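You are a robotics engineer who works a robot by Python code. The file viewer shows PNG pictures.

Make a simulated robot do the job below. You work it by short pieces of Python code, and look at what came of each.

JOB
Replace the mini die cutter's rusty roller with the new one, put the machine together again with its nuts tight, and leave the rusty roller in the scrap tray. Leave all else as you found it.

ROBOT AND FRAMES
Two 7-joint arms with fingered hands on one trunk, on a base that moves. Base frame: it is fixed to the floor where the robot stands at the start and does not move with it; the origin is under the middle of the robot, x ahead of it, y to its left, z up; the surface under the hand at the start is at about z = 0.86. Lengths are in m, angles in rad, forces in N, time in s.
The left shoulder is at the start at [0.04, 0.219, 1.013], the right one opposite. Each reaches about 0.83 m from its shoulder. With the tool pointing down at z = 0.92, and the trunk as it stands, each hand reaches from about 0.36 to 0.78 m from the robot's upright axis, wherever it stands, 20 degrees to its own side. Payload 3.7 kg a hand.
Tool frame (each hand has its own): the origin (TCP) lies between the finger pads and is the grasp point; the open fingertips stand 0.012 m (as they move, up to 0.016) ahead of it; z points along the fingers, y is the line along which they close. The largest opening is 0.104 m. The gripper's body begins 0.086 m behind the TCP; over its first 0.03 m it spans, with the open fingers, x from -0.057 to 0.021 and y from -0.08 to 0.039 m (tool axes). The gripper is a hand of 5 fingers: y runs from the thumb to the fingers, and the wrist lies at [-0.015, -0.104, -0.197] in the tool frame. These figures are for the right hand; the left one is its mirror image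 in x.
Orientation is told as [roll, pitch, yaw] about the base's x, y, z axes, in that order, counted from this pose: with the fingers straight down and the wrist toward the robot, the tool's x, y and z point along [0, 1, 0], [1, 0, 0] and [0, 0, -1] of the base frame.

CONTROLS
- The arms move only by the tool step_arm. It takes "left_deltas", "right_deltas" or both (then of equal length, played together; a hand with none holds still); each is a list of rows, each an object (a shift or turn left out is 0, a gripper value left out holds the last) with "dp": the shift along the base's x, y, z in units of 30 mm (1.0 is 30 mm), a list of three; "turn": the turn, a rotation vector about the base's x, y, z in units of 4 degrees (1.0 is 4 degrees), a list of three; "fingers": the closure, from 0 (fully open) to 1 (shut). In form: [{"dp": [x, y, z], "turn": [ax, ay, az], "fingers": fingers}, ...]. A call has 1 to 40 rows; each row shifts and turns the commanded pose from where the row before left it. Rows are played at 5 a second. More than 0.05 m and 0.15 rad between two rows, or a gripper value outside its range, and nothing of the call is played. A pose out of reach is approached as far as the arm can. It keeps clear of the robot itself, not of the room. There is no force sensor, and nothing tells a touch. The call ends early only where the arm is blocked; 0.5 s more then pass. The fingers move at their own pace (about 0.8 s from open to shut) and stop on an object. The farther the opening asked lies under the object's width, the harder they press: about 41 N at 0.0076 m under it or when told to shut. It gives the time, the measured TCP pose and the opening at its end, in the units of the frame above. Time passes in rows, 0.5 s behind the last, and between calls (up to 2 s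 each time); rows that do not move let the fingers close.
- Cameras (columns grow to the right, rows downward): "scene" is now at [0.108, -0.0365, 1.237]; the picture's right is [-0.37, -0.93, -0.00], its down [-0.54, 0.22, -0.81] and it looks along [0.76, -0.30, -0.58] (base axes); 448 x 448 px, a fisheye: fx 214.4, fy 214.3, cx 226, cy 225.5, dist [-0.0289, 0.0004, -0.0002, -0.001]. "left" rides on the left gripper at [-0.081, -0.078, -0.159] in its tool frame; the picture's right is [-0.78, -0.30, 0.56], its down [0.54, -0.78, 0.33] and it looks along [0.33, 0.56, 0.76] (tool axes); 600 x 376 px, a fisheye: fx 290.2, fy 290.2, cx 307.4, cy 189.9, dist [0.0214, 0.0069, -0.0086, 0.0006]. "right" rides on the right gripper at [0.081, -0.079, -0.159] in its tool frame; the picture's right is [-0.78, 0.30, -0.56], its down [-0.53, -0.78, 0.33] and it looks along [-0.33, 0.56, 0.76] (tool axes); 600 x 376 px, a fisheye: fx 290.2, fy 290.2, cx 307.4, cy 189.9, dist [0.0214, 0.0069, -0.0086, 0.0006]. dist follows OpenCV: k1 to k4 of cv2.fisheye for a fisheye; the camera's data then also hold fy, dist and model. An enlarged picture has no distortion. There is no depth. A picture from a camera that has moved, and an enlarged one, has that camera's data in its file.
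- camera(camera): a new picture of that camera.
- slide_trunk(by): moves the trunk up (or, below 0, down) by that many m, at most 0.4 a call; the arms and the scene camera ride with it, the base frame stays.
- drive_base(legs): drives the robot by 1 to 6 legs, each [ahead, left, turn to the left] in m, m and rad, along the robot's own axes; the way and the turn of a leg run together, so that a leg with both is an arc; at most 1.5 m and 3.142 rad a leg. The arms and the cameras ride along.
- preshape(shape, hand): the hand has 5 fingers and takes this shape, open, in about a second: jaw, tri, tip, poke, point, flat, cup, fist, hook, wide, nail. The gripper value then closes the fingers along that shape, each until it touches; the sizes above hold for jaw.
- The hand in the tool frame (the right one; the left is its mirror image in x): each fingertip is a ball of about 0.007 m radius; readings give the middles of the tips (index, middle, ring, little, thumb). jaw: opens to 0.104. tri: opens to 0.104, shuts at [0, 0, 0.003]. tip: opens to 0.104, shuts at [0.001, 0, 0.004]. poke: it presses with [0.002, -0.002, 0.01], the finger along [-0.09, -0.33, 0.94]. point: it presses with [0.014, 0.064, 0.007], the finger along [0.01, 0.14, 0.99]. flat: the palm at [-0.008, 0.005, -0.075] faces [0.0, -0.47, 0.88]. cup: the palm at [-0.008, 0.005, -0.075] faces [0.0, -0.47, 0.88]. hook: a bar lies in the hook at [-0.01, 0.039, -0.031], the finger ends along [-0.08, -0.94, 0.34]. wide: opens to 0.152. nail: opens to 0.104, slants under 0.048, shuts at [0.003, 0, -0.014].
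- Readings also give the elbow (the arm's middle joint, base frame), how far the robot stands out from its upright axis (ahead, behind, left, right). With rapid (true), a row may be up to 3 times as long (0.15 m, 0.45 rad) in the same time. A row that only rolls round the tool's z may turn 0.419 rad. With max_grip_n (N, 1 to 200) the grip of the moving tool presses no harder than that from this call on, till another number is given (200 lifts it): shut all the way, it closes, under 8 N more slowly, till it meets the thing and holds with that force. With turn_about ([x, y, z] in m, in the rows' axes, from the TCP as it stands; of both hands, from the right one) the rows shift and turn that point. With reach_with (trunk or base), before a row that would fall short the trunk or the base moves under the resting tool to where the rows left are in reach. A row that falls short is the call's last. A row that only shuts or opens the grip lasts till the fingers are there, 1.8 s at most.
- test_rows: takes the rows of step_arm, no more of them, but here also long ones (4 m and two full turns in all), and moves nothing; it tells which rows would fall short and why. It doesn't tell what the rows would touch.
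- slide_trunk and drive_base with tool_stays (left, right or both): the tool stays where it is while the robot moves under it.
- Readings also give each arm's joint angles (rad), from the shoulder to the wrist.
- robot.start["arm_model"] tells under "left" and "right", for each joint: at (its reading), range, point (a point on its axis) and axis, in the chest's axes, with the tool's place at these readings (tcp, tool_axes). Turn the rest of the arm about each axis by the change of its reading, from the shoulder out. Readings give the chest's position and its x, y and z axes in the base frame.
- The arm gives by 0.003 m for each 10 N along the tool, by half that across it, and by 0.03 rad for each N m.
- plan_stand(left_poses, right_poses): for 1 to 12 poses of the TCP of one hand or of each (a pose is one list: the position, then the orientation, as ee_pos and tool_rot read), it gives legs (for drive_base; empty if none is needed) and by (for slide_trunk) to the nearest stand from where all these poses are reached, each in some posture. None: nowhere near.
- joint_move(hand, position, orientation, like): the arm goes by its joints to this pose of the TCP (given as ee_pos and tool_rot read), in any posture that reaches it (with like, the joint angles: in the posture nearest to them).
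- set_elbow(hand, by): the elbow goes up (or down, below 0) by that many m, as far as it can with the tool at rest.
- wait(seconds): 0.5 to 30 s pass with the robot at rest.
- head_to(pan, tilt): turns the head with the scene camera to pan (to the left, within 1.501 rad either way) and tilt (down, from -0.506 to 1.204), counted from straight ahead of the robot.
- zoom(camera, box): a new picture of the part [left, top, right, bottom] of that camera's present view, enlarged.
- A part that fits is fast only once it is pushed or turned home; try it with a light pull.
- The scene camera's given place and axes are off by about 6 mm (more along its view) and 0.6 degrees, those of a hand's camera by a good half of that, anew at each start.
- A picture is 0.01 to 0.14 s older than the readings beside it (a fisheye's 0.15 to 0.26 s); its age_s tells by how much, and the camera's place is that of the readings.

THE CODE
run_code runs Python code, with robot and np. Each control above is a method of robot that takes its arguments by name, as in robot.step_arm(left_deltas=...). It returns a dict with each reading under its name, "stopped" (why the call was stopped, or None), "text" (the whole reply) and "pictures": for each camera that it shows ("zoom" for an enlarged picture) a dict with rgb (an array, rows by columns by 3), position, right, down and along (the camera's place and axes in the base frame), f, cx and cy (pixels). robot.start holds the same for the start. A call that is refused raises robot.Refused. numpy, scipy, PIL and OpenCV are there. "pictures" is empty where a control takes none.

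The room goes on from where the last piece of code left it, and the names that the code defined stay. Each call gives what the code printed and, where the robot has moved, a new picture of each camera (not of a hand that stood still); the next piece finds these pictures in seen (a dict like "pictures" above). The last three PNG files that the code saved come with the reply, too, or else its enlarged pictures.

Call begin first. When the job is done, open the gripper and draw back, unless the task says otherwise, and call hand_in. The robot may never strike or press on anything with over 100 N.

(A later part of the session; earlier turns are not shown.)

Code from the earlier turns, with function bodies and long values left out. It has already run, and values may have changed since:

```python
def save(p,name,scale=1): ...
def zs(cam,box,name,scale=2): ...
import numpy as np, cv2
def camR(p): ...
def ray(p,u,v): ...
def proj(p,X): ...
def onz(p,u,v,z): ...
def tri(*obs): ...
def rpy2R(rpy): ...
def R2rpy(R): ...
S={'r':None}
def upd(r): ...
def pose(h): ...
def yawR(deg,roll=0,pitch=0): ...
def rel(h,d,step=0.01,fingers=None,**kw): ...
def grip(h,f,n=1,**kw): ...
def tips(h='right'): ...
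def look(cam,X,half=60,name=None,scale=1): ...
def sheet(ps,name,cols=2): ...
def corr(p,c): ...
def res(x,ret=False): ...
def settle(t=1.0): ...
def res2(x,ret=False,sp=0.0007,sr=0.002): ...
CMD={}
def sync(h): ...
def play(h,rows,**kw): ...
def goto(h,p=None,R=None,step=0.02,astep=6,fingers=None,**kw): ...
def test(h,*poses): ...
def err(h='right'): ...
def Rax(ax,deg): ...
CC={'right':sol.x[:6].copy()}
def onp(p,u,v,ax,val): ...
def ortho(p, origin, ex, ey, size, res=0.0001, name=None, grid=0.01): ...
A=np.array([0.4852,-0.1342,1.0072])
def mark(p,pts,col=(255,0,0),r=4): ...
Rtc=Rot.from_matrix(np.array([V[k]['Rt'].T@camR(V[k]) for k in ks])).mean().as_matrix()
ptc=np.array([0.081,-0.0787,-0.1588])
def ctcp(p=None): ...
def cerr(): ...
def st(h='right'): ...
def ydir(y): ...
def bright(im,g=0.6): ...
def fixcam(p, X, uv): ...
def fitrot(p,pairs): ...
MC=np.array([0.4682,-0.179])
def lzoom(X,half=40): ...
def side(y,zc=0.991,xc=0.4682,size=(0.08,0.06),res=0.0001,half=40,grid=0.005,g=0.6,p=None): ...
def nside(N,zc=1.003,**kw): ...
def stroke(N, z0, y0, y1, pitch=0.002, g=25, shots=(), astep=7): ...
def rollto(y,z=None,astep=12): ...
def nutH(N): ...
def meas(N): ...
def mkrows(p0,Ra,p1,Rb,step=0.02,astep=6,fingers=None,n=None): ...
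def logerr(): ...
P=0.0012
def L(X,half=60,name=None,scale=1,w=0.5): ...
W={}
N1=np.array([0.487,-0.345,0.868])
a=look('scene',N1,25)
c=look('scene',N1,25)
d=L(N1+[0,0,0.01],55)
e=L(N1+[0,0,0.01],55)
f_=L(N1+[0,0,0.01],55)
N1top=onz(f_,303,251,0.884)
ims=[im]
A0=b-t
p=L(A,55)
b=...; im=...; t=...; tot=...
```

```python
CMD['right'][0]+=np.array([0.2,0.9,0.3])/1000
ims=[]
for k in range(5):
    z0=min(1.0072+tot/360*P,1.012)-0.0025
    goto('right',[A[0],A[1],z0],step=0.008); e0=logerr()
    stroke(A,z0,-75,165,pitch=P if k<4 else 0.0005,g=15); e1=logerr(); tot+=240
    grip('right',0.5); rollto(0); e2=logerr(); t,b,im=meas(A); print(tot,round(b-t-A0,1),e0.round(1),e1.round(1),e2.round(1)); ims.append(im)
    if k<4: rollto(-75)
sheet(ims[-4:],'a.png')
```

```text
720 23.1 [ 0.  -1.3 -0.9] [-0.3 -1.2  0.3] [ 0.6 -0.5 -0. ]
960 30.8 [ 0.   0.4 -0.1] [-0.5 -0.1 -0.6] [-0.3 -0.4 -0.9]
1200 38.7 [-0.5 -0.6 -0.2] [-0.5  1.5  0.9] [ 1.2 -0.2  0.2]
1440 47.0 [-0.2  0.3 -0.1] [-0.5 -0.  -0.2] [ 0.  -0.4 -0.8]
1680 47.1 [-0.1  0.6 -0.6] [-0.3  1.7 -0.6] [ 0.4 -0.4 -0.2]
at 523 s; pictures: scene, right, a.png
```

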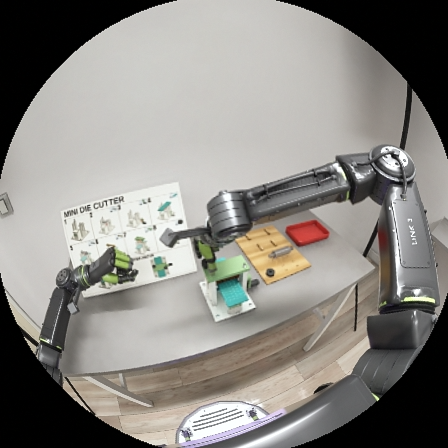

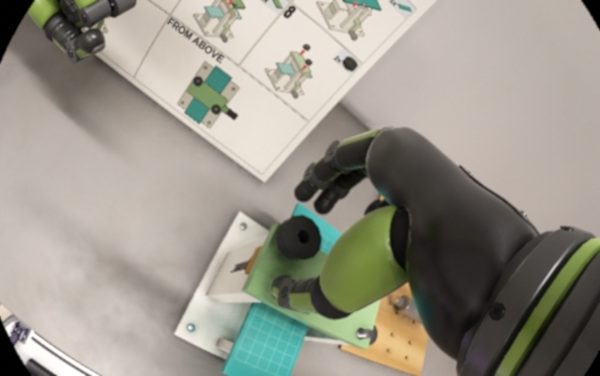

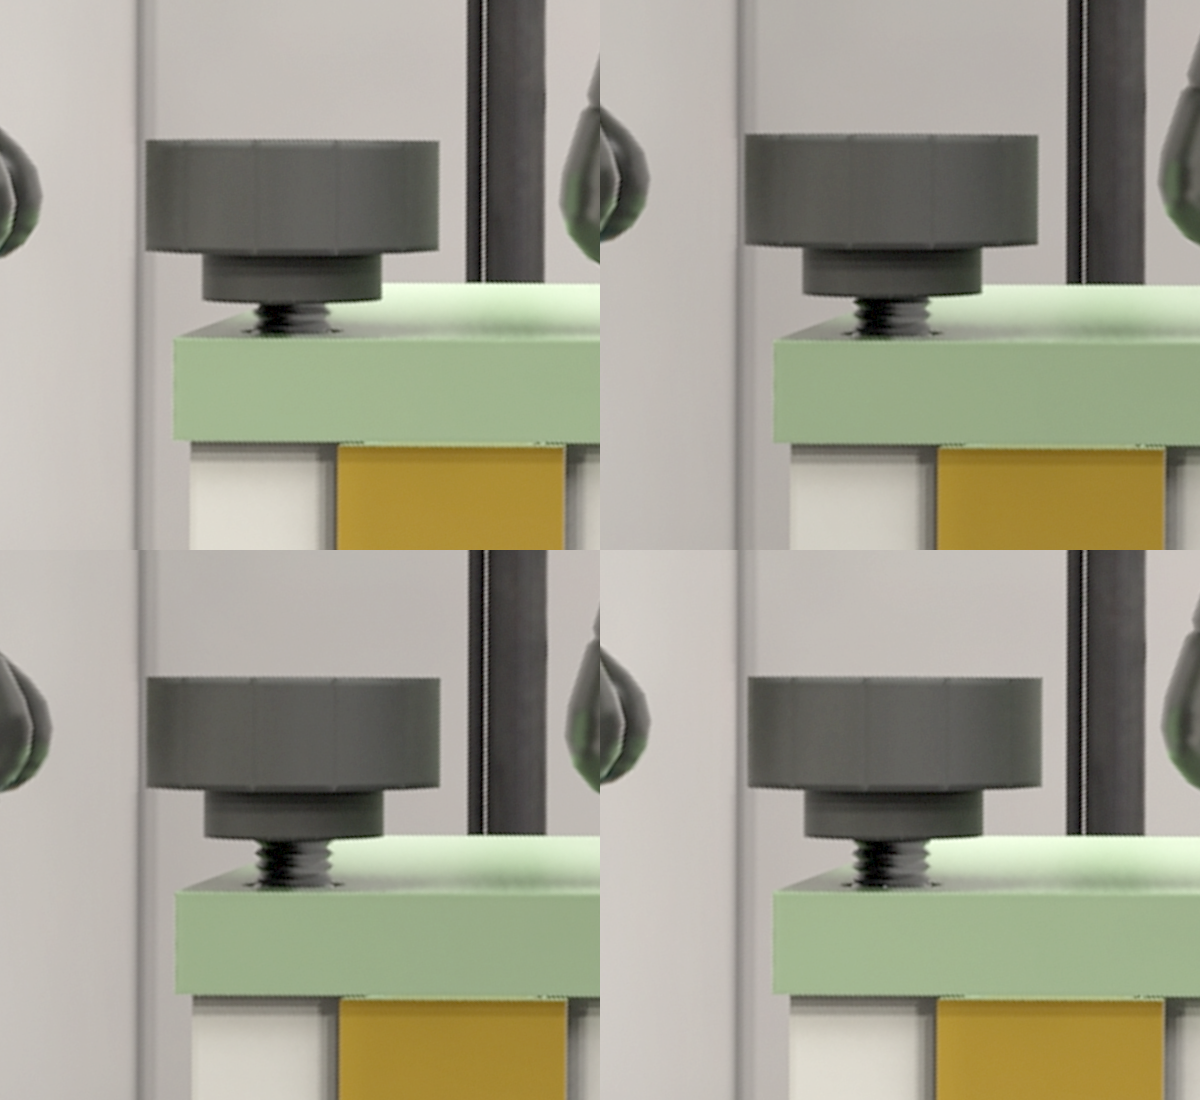

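```python
goto('right',[A[0],A[1],1.0119-0.0022]); settle(0.5); st()
grip('right',1,max_grip_n=8); settle(0.5); i0=nside(A); print(np.array(S['r']['right_fingertips'])[[0,1,4]])
rel('right',[0,0,0.003],step=0.001); settle(0.5); st(); i1=nside(A)
rel('right',[0,0,0.006],step=0.001); settle(0.5); st(); i2=nside(A,zc=1.008)
p=L(CMD['right'][0],55); print(np.array(S['r']['right_fingertips'])[[0,1,4]])
sheet([i0,i1,i2,bright(mark(p,[CMD['right'][0]+[0,0,0.0022]]))],'a.png')
```

```text
t 523.9 right cmd [ 0.4851 -0.1341  1.0097] [-0.  0. -0.] err [ 0.5 -0.6 -0.6] [-0.3 -0.3  0.7] cam err [-0.1 -0.4 -0. ] [-0.4 -0.3  0.7] w 0.0521
[[ 0.0097  0.0168  0.004 ]
 [-0.0094  0.0168  0.0037]
 [ 0.0003 -0.0206  0.0029]]
t 527.5 right cmd [ 0.4851 -0.1341  1.0127] [-0.  0. -0.] err [ 0.6 -0.9 -1.7] [-0.3 -0.3  0.7] cam err [ 0.1 -1.  -0.7] [-0.2 -0.3  0.6] w 0.0238
t 529.7 right cmd [ 0.4851 -0.1341  1.0187] [-0.  0. -0.] err [-0.7  0.3  0.4] [-0.3 -0.3  0.7] cam err [0.2 0.4 0.7] [-0.3 -0.4  0.7] w 0.0222
[[ 0.0094  0.0163  0.0036]
 [-0.0094  0.0168  0.0037]
 [-0.0001 -0.0212  0.0029]]
at 530 s; pictures: scene, right, a.png
```

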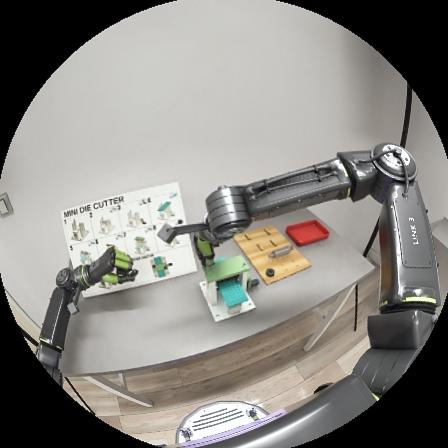

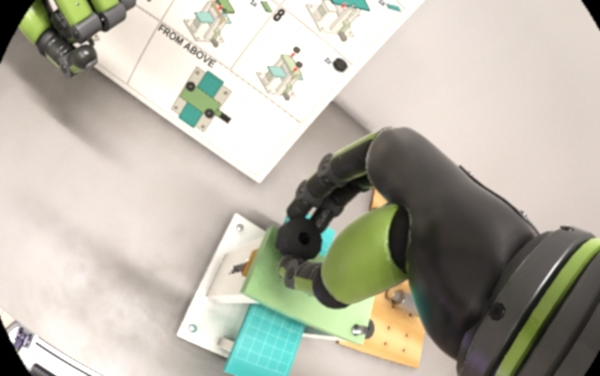

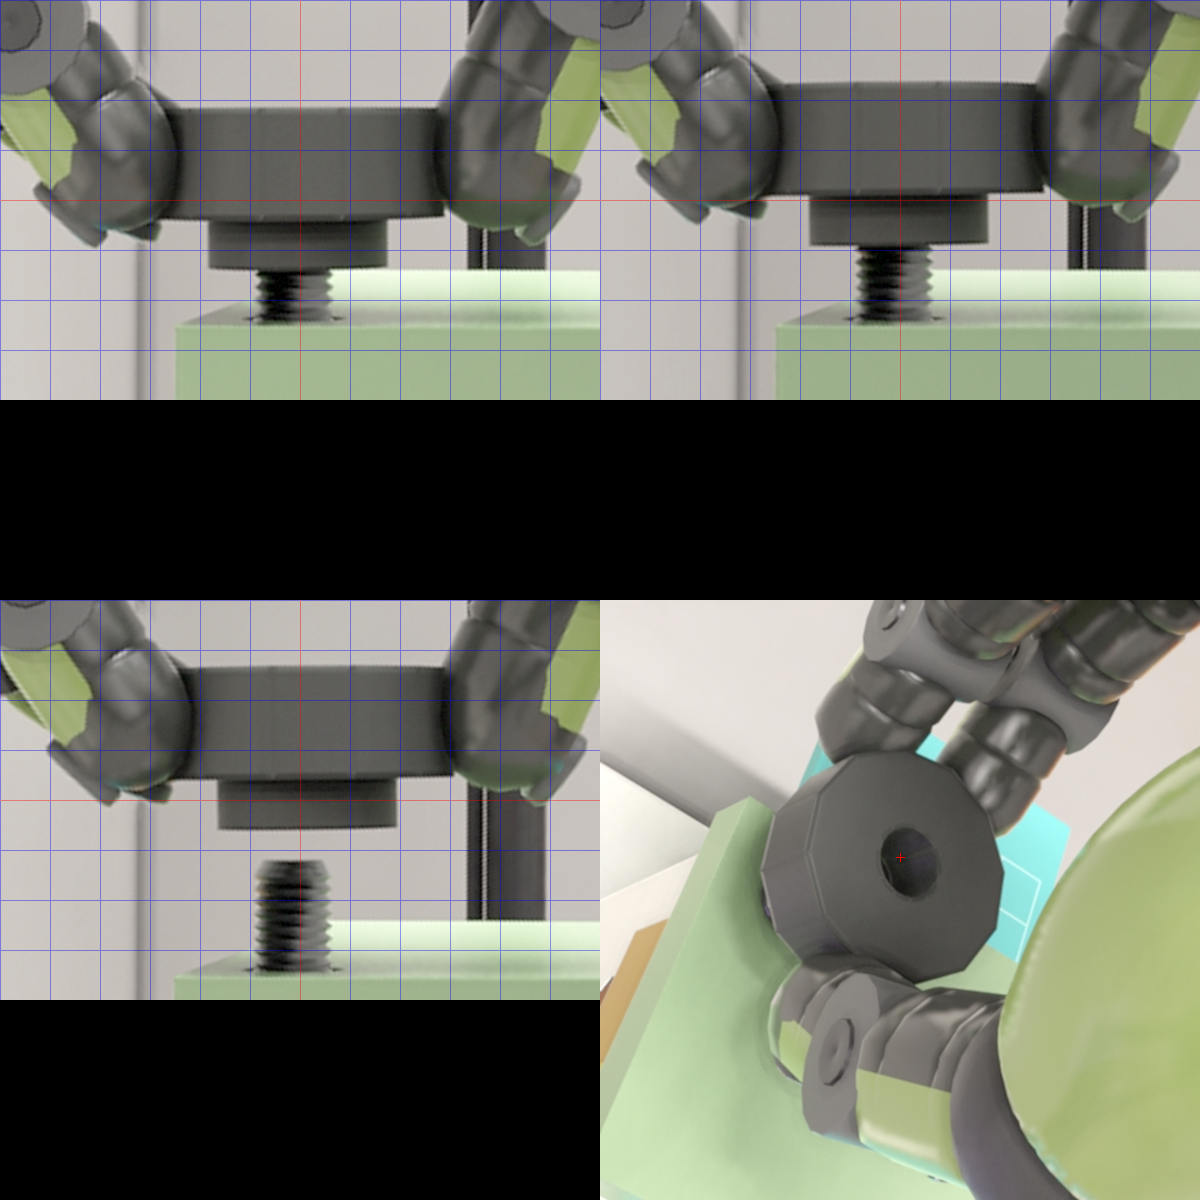

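```python
CMD['right'][1]=Rax([0,0,1],0.4)@CMD['right'][1]
N2=np.array([0.558,-0.340,0.868])
goto('right',[A[0],A[1],1.05],step=0.01)
goto('right',[N2[0],N2[1],1.04],yawR(0),step=0.015)
goto('right',[N2[0],N2[1],0.90],step=0.012); goto('right',[N2[0],N2[1],0.885],step=0.003); goto('right',[N2[0],N2[1],0.8808],step=0.001); settle(0.5); st()
d=L(N2+[0,0,0.01],55)
play('right',[{'fingers':f} for f in (0.78,0.74,0.70,0.64,0.55)]); settle(0.5); st()
e=L(N2+[0,0,0.01],55)
goto('right',[N2[0],N2[1],0.93],step=0.01); settle(0.5)
f_=L(N2+[0,0,0.01],55)
sheet([bright(d['rgb']),bright(e['rgb']),bright(mark(f_,[N2+[0,0,0.016]]))],'a.png')
```

```text
t 540.9 right cmd [ 0.558  -0.3399  0.8807] [0. 0. 0.] err [-0.1 -0.8  2.5] [-0.3 -0.   0.2] cam err [1.1 0.5 2.1] [-0.3 -0.   0.3] w 0.0201
t 543.6 right cmd [ 0.558  -0.3399  0.8807] [0. 0. 0.] err [-0.1  0.1  1.2] [-0.2  0.1  0.2] cam err [ 0.8 -0.4 -0.9] [-0.3 -0.   0.3] w 0.0447
at 546 s; pictures: scene, right, a.png
```

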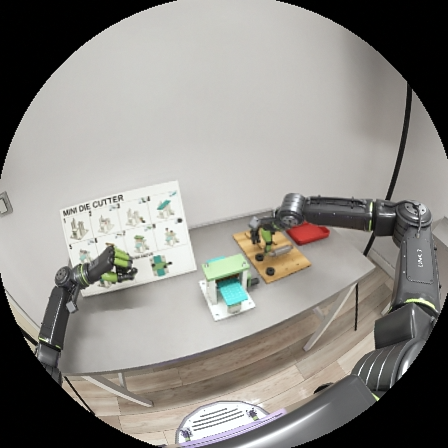

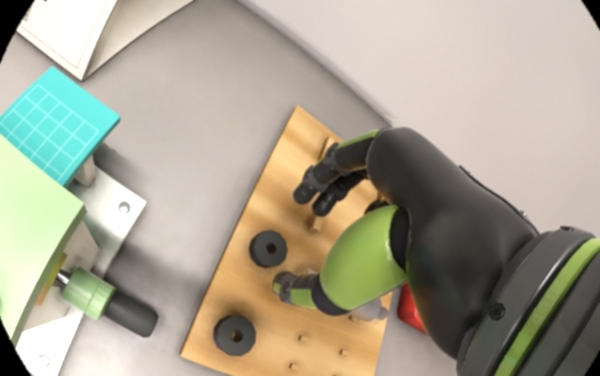

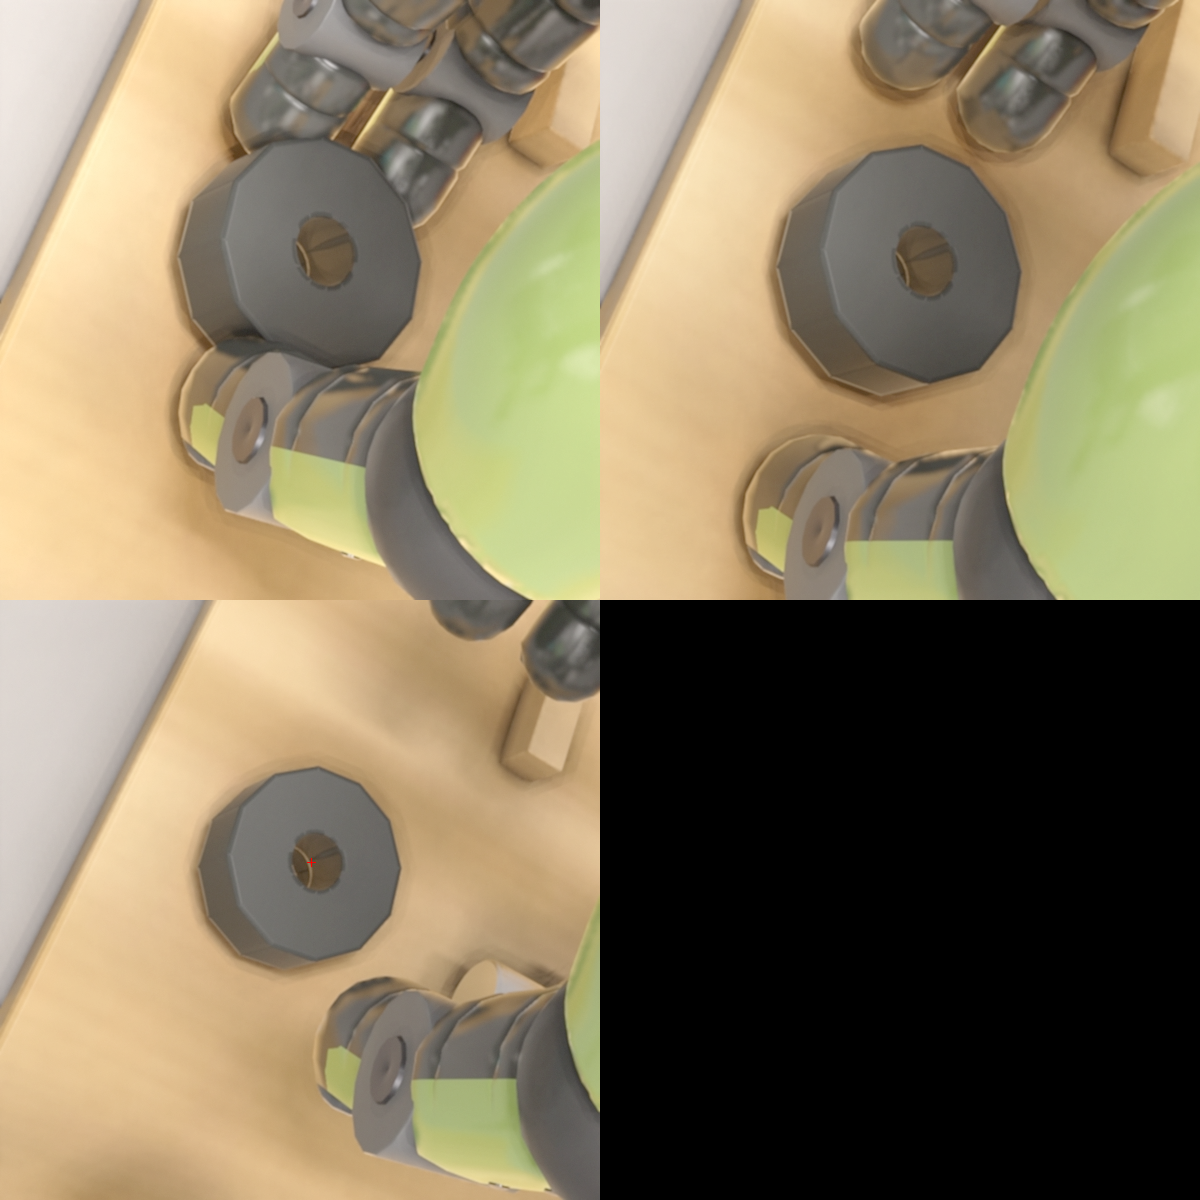

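```python
N2top=onz(f_,316,262,0.885); print(N2top)
goto('right',[N2[0],N2[1],1.05],step=0.02)
goto('right',[MC[0],MC[1],1.05],yawR(0),fingers=0.22); settle(0.5); st()
pa=L([MC[0],MC[1],0.991],90)
i1=ortho(pa,[MC[0],MC[1],0.991],[0,-1,0],[1,0,0],(0.13,0.07),0.000125,grid=0.005)
goto('right',[MC[0],MC[1],0.9895],step=0.008); settle(0.5); st()
i2=side(MC[1],zc=0.99,size=(0.12,0.06),res=0.000125,half=48)
sheet([i1,i2],'a.png',cols=1)
```

```text
[ 0.558  -0.3404  0.885 ]
t 550.9 right cmd [ 0.4683 -0.1791  1.0499] [0. 0. 0.] err [ 0.3 -0.  -1.1] [-0.3  0.1  0.2] cam err [ 1.3 -0.4 -0.2] [-0.3  0.   0.3] w 0.0835
t 553.5 right cmd [ 0.4683 -0.1791  0.9896] [0. 0. 0.] err [-1.  -1.5 -0.7] [-0.3  0.1  0.2] cam err [-0.7  0.9 -1.2] [-0.3  0.   0.3] w 0.0835
at 553 s; pictures: scene, right, a.png
```

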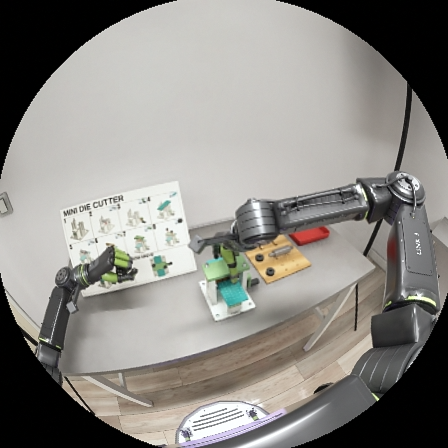

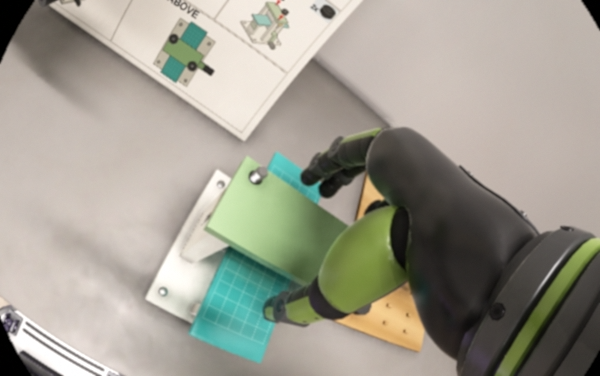

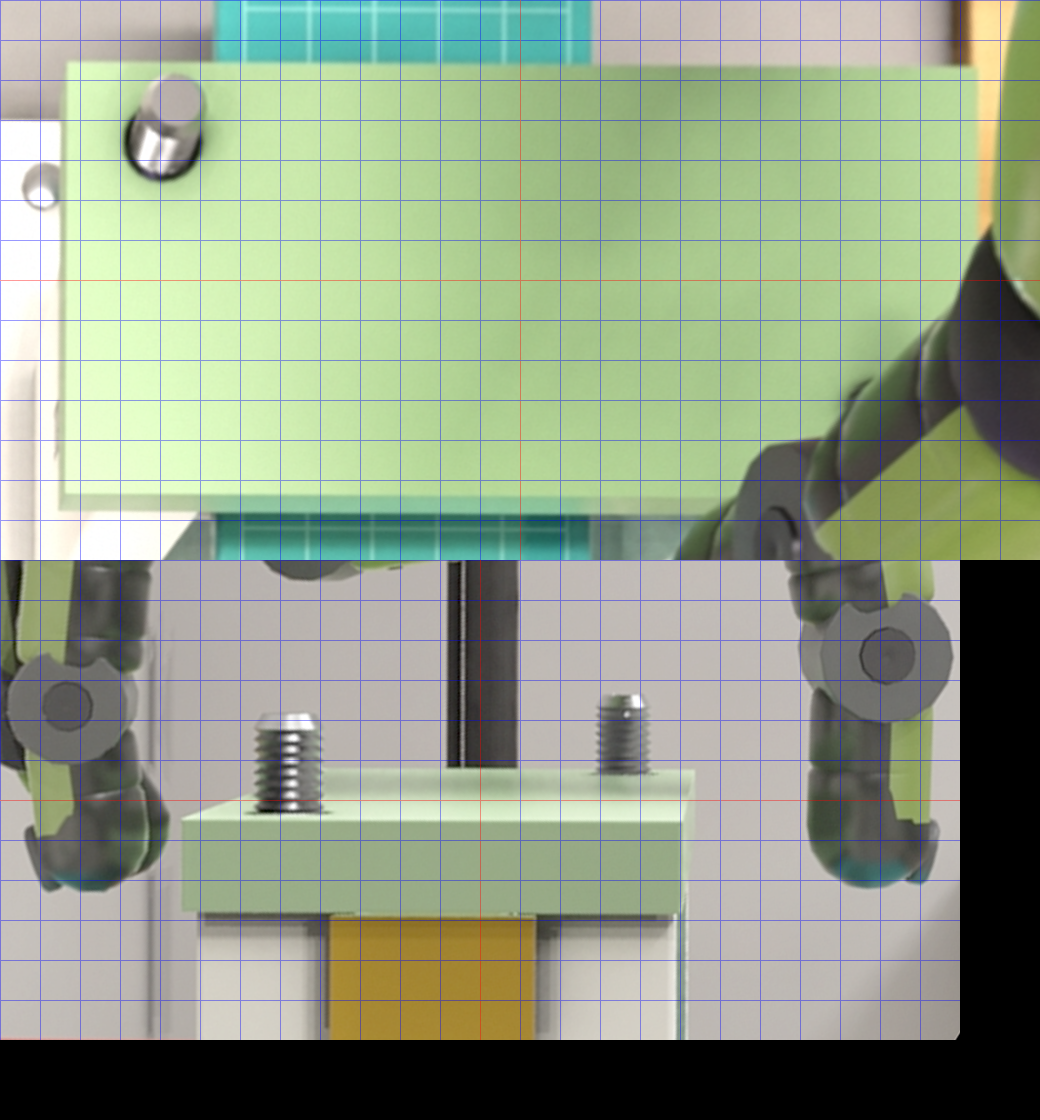

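```python
grip('right',1,max_grip_n=15); settle(0.5); st(); print(np.array(S['r']['right_fingertips'])[[0,1,4]])
i0=side(MC[1],zc=0.995,size=(0.1,0.06),res=0.000167,half=48)
rel('right',[0,0,0.006],step=0.001); settle(0.5); st()
i1=side(MC[1],zc=0.995,size=(0.1,0.06),res=0.000167,half=48)
sheet([i0,i1],'a.png')
```

```text
t 556.7 right cmd [ 0.4683 -0.1791  0.9896] [0. 0. 0.] err [-0.7 -1.5 -0.9] [-0.3  0.1  0.2] cam err [-0.5  0.9 -1.4] [-0.3  0.   0.3] w 0.0475
[[ 0.0092  0.032   0.0048]
 [-0.009   0.0309  0.0038]
 [-0.0004 -0.0322  0.0033]]
t 558.8 right cmd [ 0.4683 -0.1791  0.9956] [0. 0. 0.] err [-0.7 -2.1 -0.6] [-0.3 -0.   0.2] cam err [-0.5 -0.8  0.5] [-0.2 -0.   0.2] w 0.0474
at 559 s; pictures: scene, right, a.png
```

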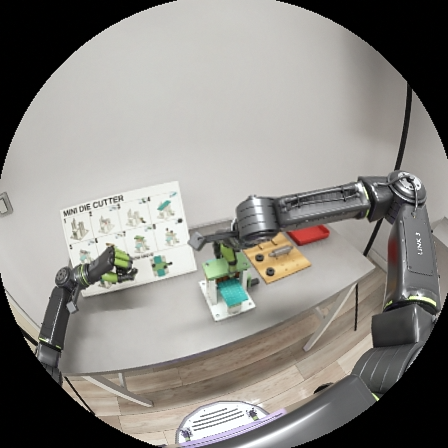

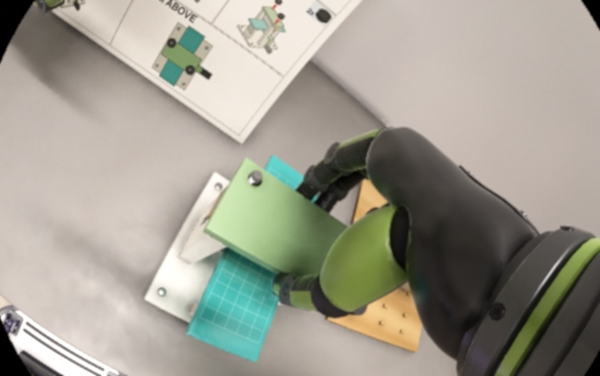

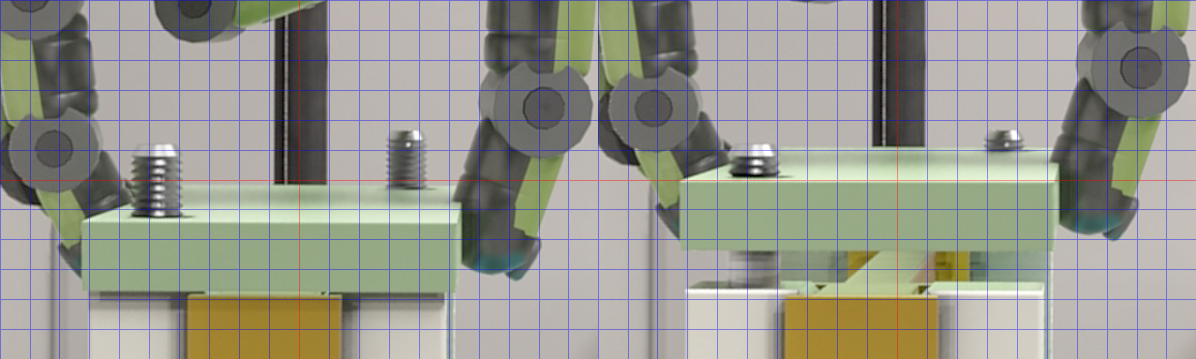

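```python
rel('right',[0,0,0.012],step=0.0015); settle(0.5); st()
REF={}
def inhand(box=[170,130,370,330]):
    p=dict(robot.zoom(camera='right',box=box)['pictures']['zoom'])
    # the camera in tool axes (calibrated), so that points come out in the tool frame
    p['position']=ptc.copy(); p['right'],p['down'],p['along']=Rtc.T
    return corr(p,CC['right'])
i0=side(MC[1],zc=1.0,size=(0.1,0.06),res=0.000167,half=48)
REF['plate_low']=inhand()
rel('right',[0,0,0.009],step=0.0015); settle(0.5); st()
i1=side(MC[1],zc=1.0,size=(0.1,0.06),res=0.000167,half=48); REF['plate_side']=S['lz']; REF['plate_cmd']=[x.copy() for x in CMD['right']]
REF['plate']=inhand()
sheet([i0,i1,REF['plate_low'],REF['plate']],'a.png')
```

```text
t 561.2 right cmd [ 0.4683 -0.1791  1.0076] [0. 0. 0.] err [-1.1 -1.2  0.8] [-0.3  0.1  0.2] cam err [ 0.9 -0.7 -0.8] [-0.3  0.   0.3] w 0.0473
t 563.2 right cmd [ 0.4683 -0.1791  1.0166] [0. 0. 0.] err [ 0.4 -2.1 -0.3] [-0.3 -0.   0.2] cam err [ 0.5 -0.2  0.3] [-0.3 -0.1  0.4] w 0.0467
at 563 s; pictures: scene, right, a.png
```

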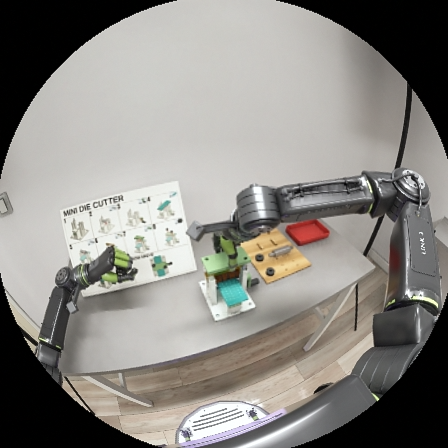

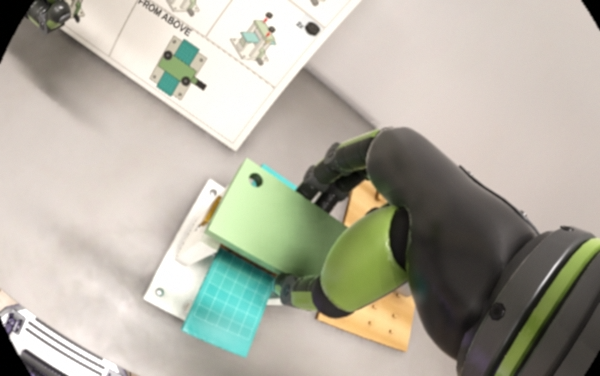

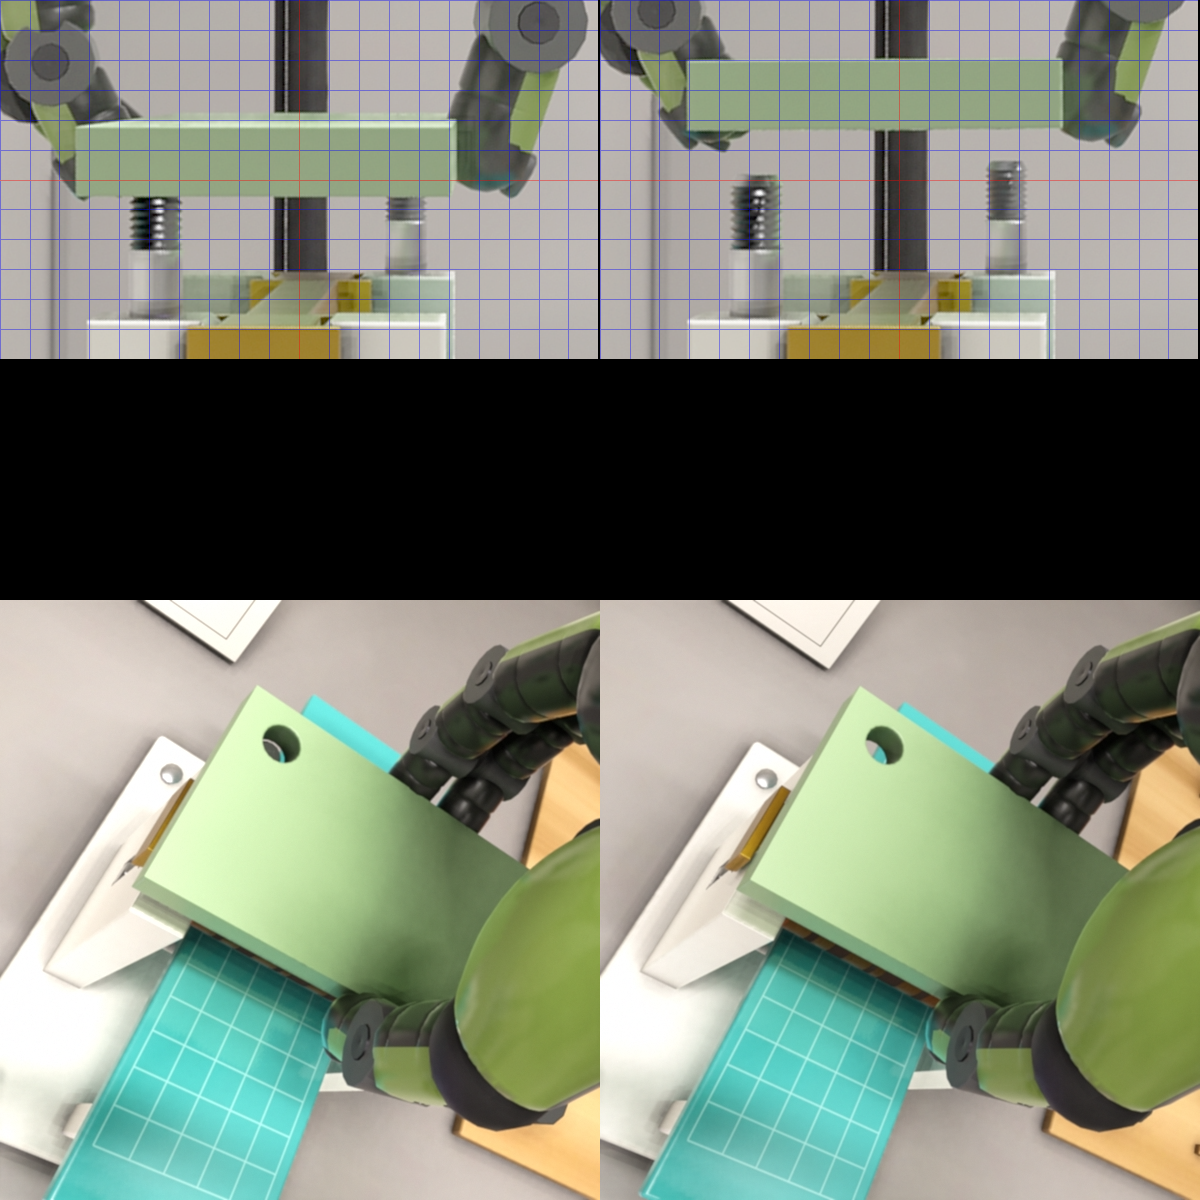

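```python
goto('right',[MC[0],MC[1],1.05],step=0.01)
ims=[ortho(W[k],[0.64,-0.40,0.879],[0,-1,0],[1,0,0],(0.2,0.22),0.0004,grid=0.01) for k in (0,1,2)]
sheet(ims,'a.png',cols=3)
test('right',([0.69,-0.405,1.0],yawR(0)),([0.69,-0.405,0.885],yawR(0)))
test('right',([0.617,-0.405,1.0],yawR(0)),([0.617,-0.405,0.885],yawR(0)))
test('right',([0.62,-0.58,1.0],yawR(0)),([0.62,-0.58,0.885],yawR(0)))
```

```text
8 every row is in reach
7 every row is in reach
10 every row is in reach
at 564 s; pictures: scene, right, a.png
```

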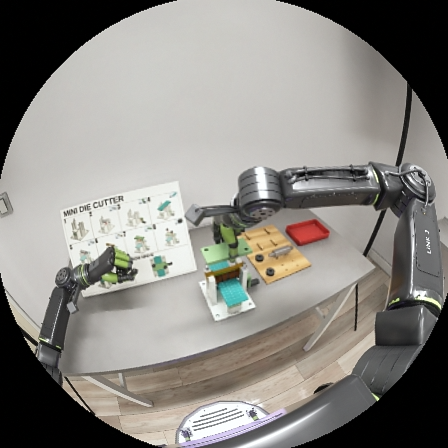

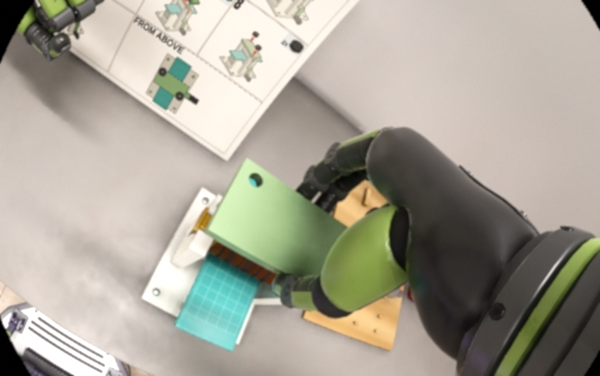

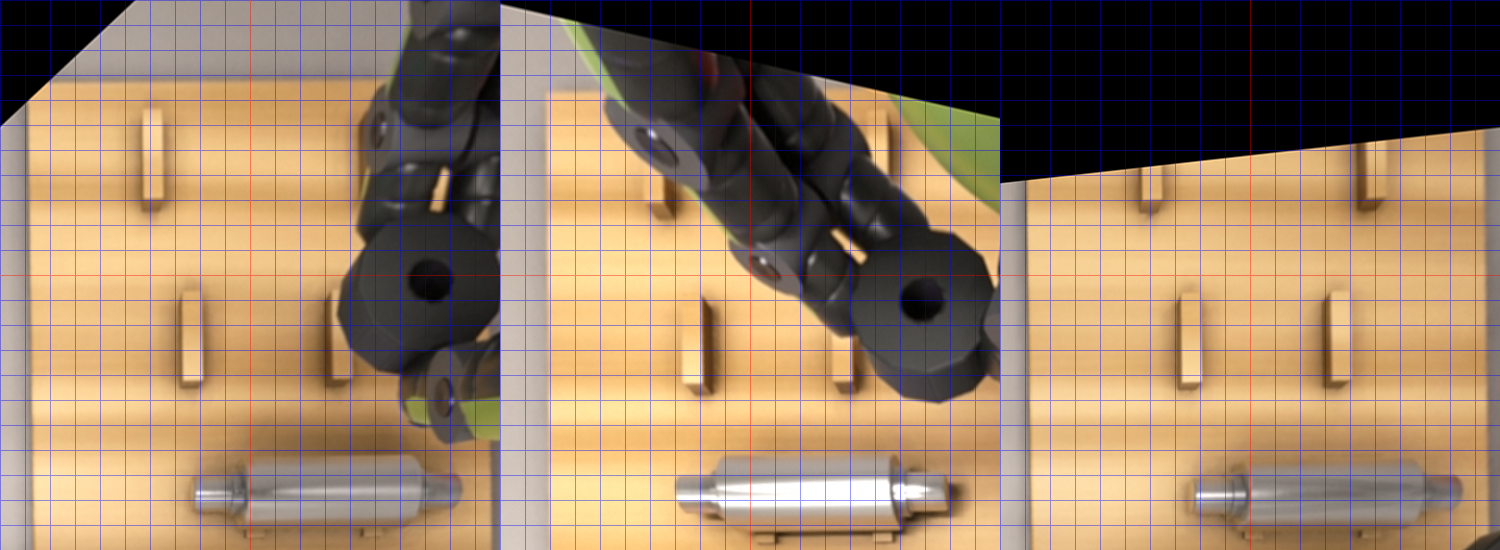

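```python
PL=np.array([0.685,-0.4055])
goto('right',[0.50,-0.30,1.05],step=0.015); goto('right',[PL[0],PL[1],0.98],step=0.015); settle(0.5); st(); print(S['r']['right_joint angles'])
pa=L([0.66,-0.40,0.88],90)
goto('right',[PL[0],PL[1],0.895],step=0.01); settle(0.5); st()
pb=inhand(); a=look('scene',[PL[0],PL[1],0.885],25)
sheet([pa,pb,cv2.resize(a['rgb'],(600,600)),ortho(pa,[0.66,-0.40,0.879],[0,-1,0],[1,0,0],(0.15,0.15),0.00025,grid=0.01)],'a.png')
```

```text
t 571.5 right cmd [ 0.6849 -0.4056  0.98  ] [0. 0. 0.] err [-0.3 -0.8 -0.6] [-0.2  0.1  0.2] cam err [ 0.8  0.9 -2. ] [-0.3  0.   0.3] w 0.0468
[1.731, 0.745, -1.894, 0.843, 1.745, -0.845, 0.087]
t 574.4 right cmd [ 0.6849 -0.4056  0.8951] [0. 0. 0.] err [-1.3 -1.4 -0.9] [-0.2  0.1  0.2] cam err [-0.2  0.  -0.1] [-0.3 -0.   0.3] w 0.0471
at 574 s; pictures: scene, right, a.png
```

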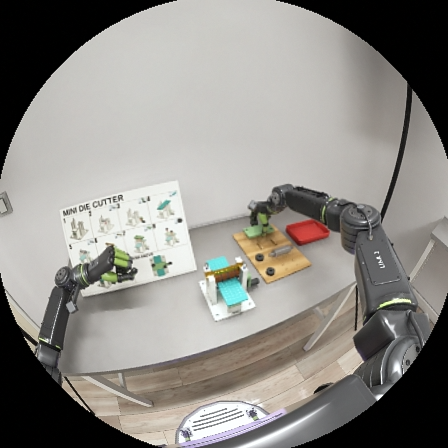

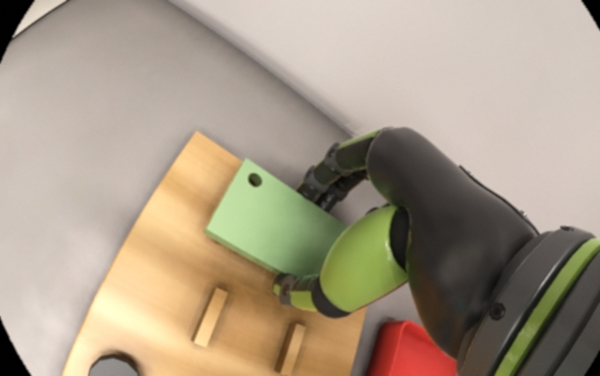

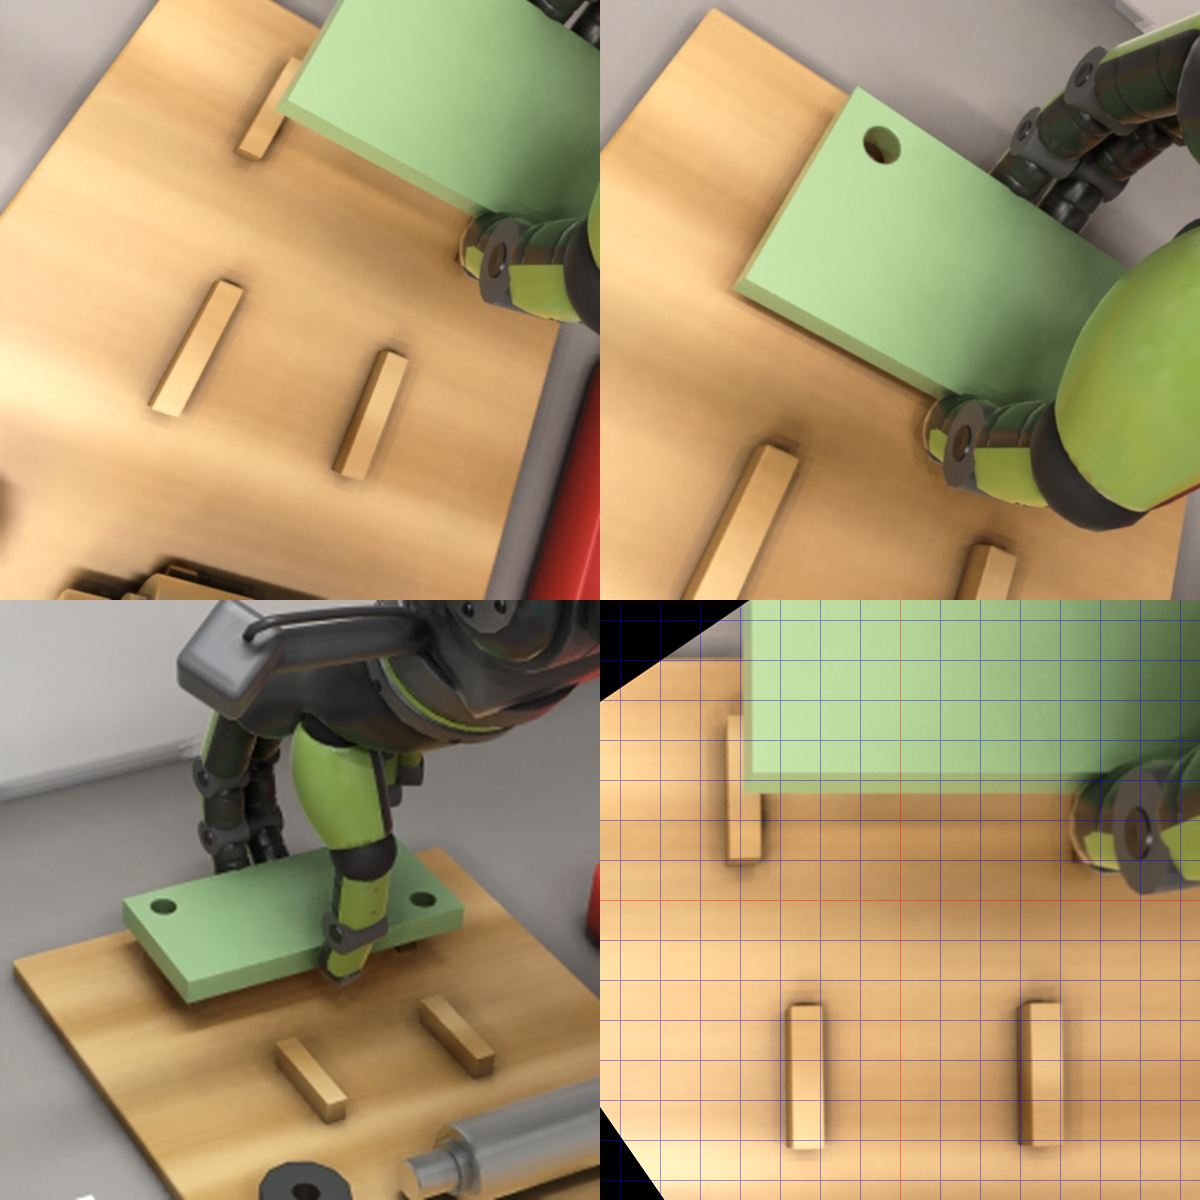

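```python
for z in (0.889,0.8875,0.886,0.8848):
    goto('right',[PL[0],PL[1],z],step=0.0015); settle(0.5); st()
pb2=inhand(); a=look('scene',[PL[0],PL[1],0.885],25)
sheet([pb2,cv2.resize(a['rgb'],(600,600))],'a.png')
```

```text
t 576.4 right cmd [ 0.6849 -0.4056  0.8891] [0. 0. 0.] err [ 0.2 -1.7 -1.8] [-0.2  0.1  0.2] cam err [ 0.1 -0.8 -1. ] [-0.3 -0.   0.2] w 0.0471
t 577.3 right cmd [ 0.6849 -0.4056  0.8876] [0. 0. 0.] err [-0.6  0.1 -0.2] [-0.2  0.1  0.2] cam err [ 0.6 -0.5 -0.5] [-0.3  0.   0.2] w 0.0471
t 578.6 right cmd [ 0.6849 -0.4056  0.8861] [0. 0. 0.] err [ 0.5 -1.   1. ] [-0.2 -0.   0.2] cam err [-0.1  0.3  0.7] [-0.2 -0.1  0.3] w 0.0471
t 579.5 right cmd [ 0.6849 -0.4056  0.8849] [0. 0. 0.] err [ 0.4 -0.8  2.1] [-0.3 -0.   0.2] cam err [-0.2  0.4  1.7] [-0.2 -0.1  0.4] w 0.0471
at 580 s; pictures: scene, right, a.png
```

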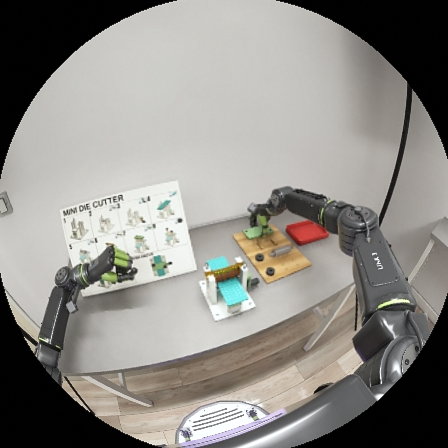

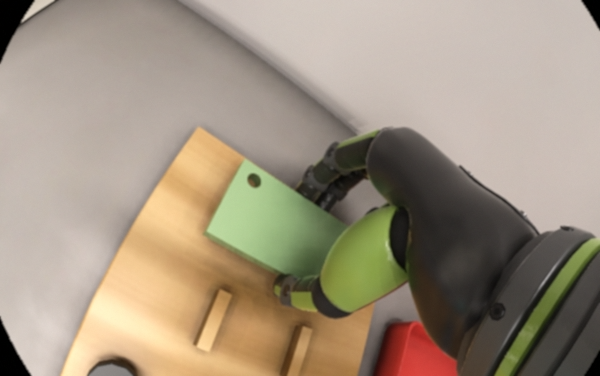

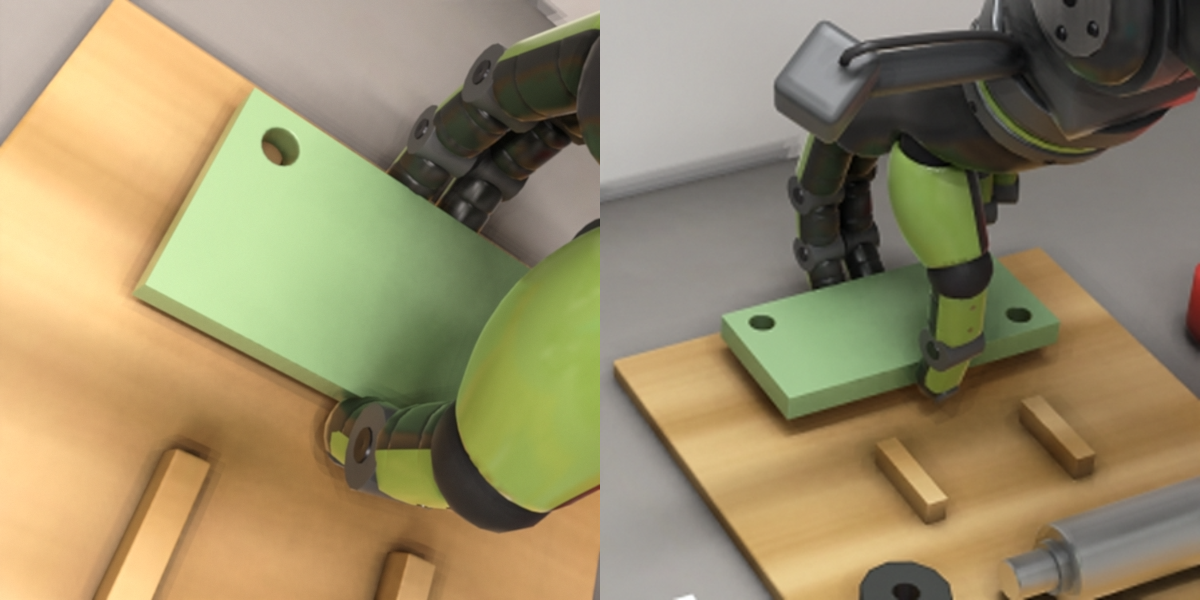

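```python
goto('right',[PL[0],PL[1],0.8868],step=0.0015)
play('right',[{'fingers':f} for f in (0.52,0.48,0.44,0.38,0.30)]); settle(0.5); st()
REF['plate_rest']=inhand(); REF['plate_rest_cmd']=CMD['right'][0].copy()
goto('right',[PL[0],PL[1],0.96],step=0.01)
goto('right',[0.56,-0.30,1.06],step=0.02)
Y={}
for k,(Pp,y) in enumerate((([0.50,-0.19,1.06],-10),([0.48,-0.22,1.05],80))):
    goto('right',Pp,yawR(y),step=0.02); settle(); st(); Y[k]=L([MC[0],MC[1],0.975],85)
S['yaw']=80
sheet([REF['plate_rest'],Y[0],Y[1]],'a.png')
sheet([ortho(Y[k],[MC[0],MC[1],0.981],[0,-1,0],[1,0,0],(0.13,0.07),0.000125,grid=0.005) for k in Y],'b.png',cols=1)
```

```text
t 582.5 right cmd [ 0.6849 -0.4056  0.8867] [0. 0. 0.] err [ 0.3 -0.7 -1.2] [-0.2  0.1  0.2] cam err [ 0.2 -0.1 -0.5] [-0.3 -0.   0.3] w 0.0723
t 590.3 right cmd [ 0.5001 -0.1899  1.0601] [  0.   0. -10.] err [ 0.4 -1.1 -1.6] [-0.1 -0.1  0.5] cam err [-0.5  1.2 -0.7] [-0.  -0.2  0.6] w 0.0724
t 594.8 right cmd [ 0.48   -0.2199  1.0499] [ 0.  0. 80.] err [ 0.5 -0.3 -0.7] [ 0.3 -0.3  0.1] cam err [-0.5 -1.1 -0.5] [ 0.3 -0.3  0. ] w 0.0724
at 595 s; pictures: scene, right, a.png, b.png
```

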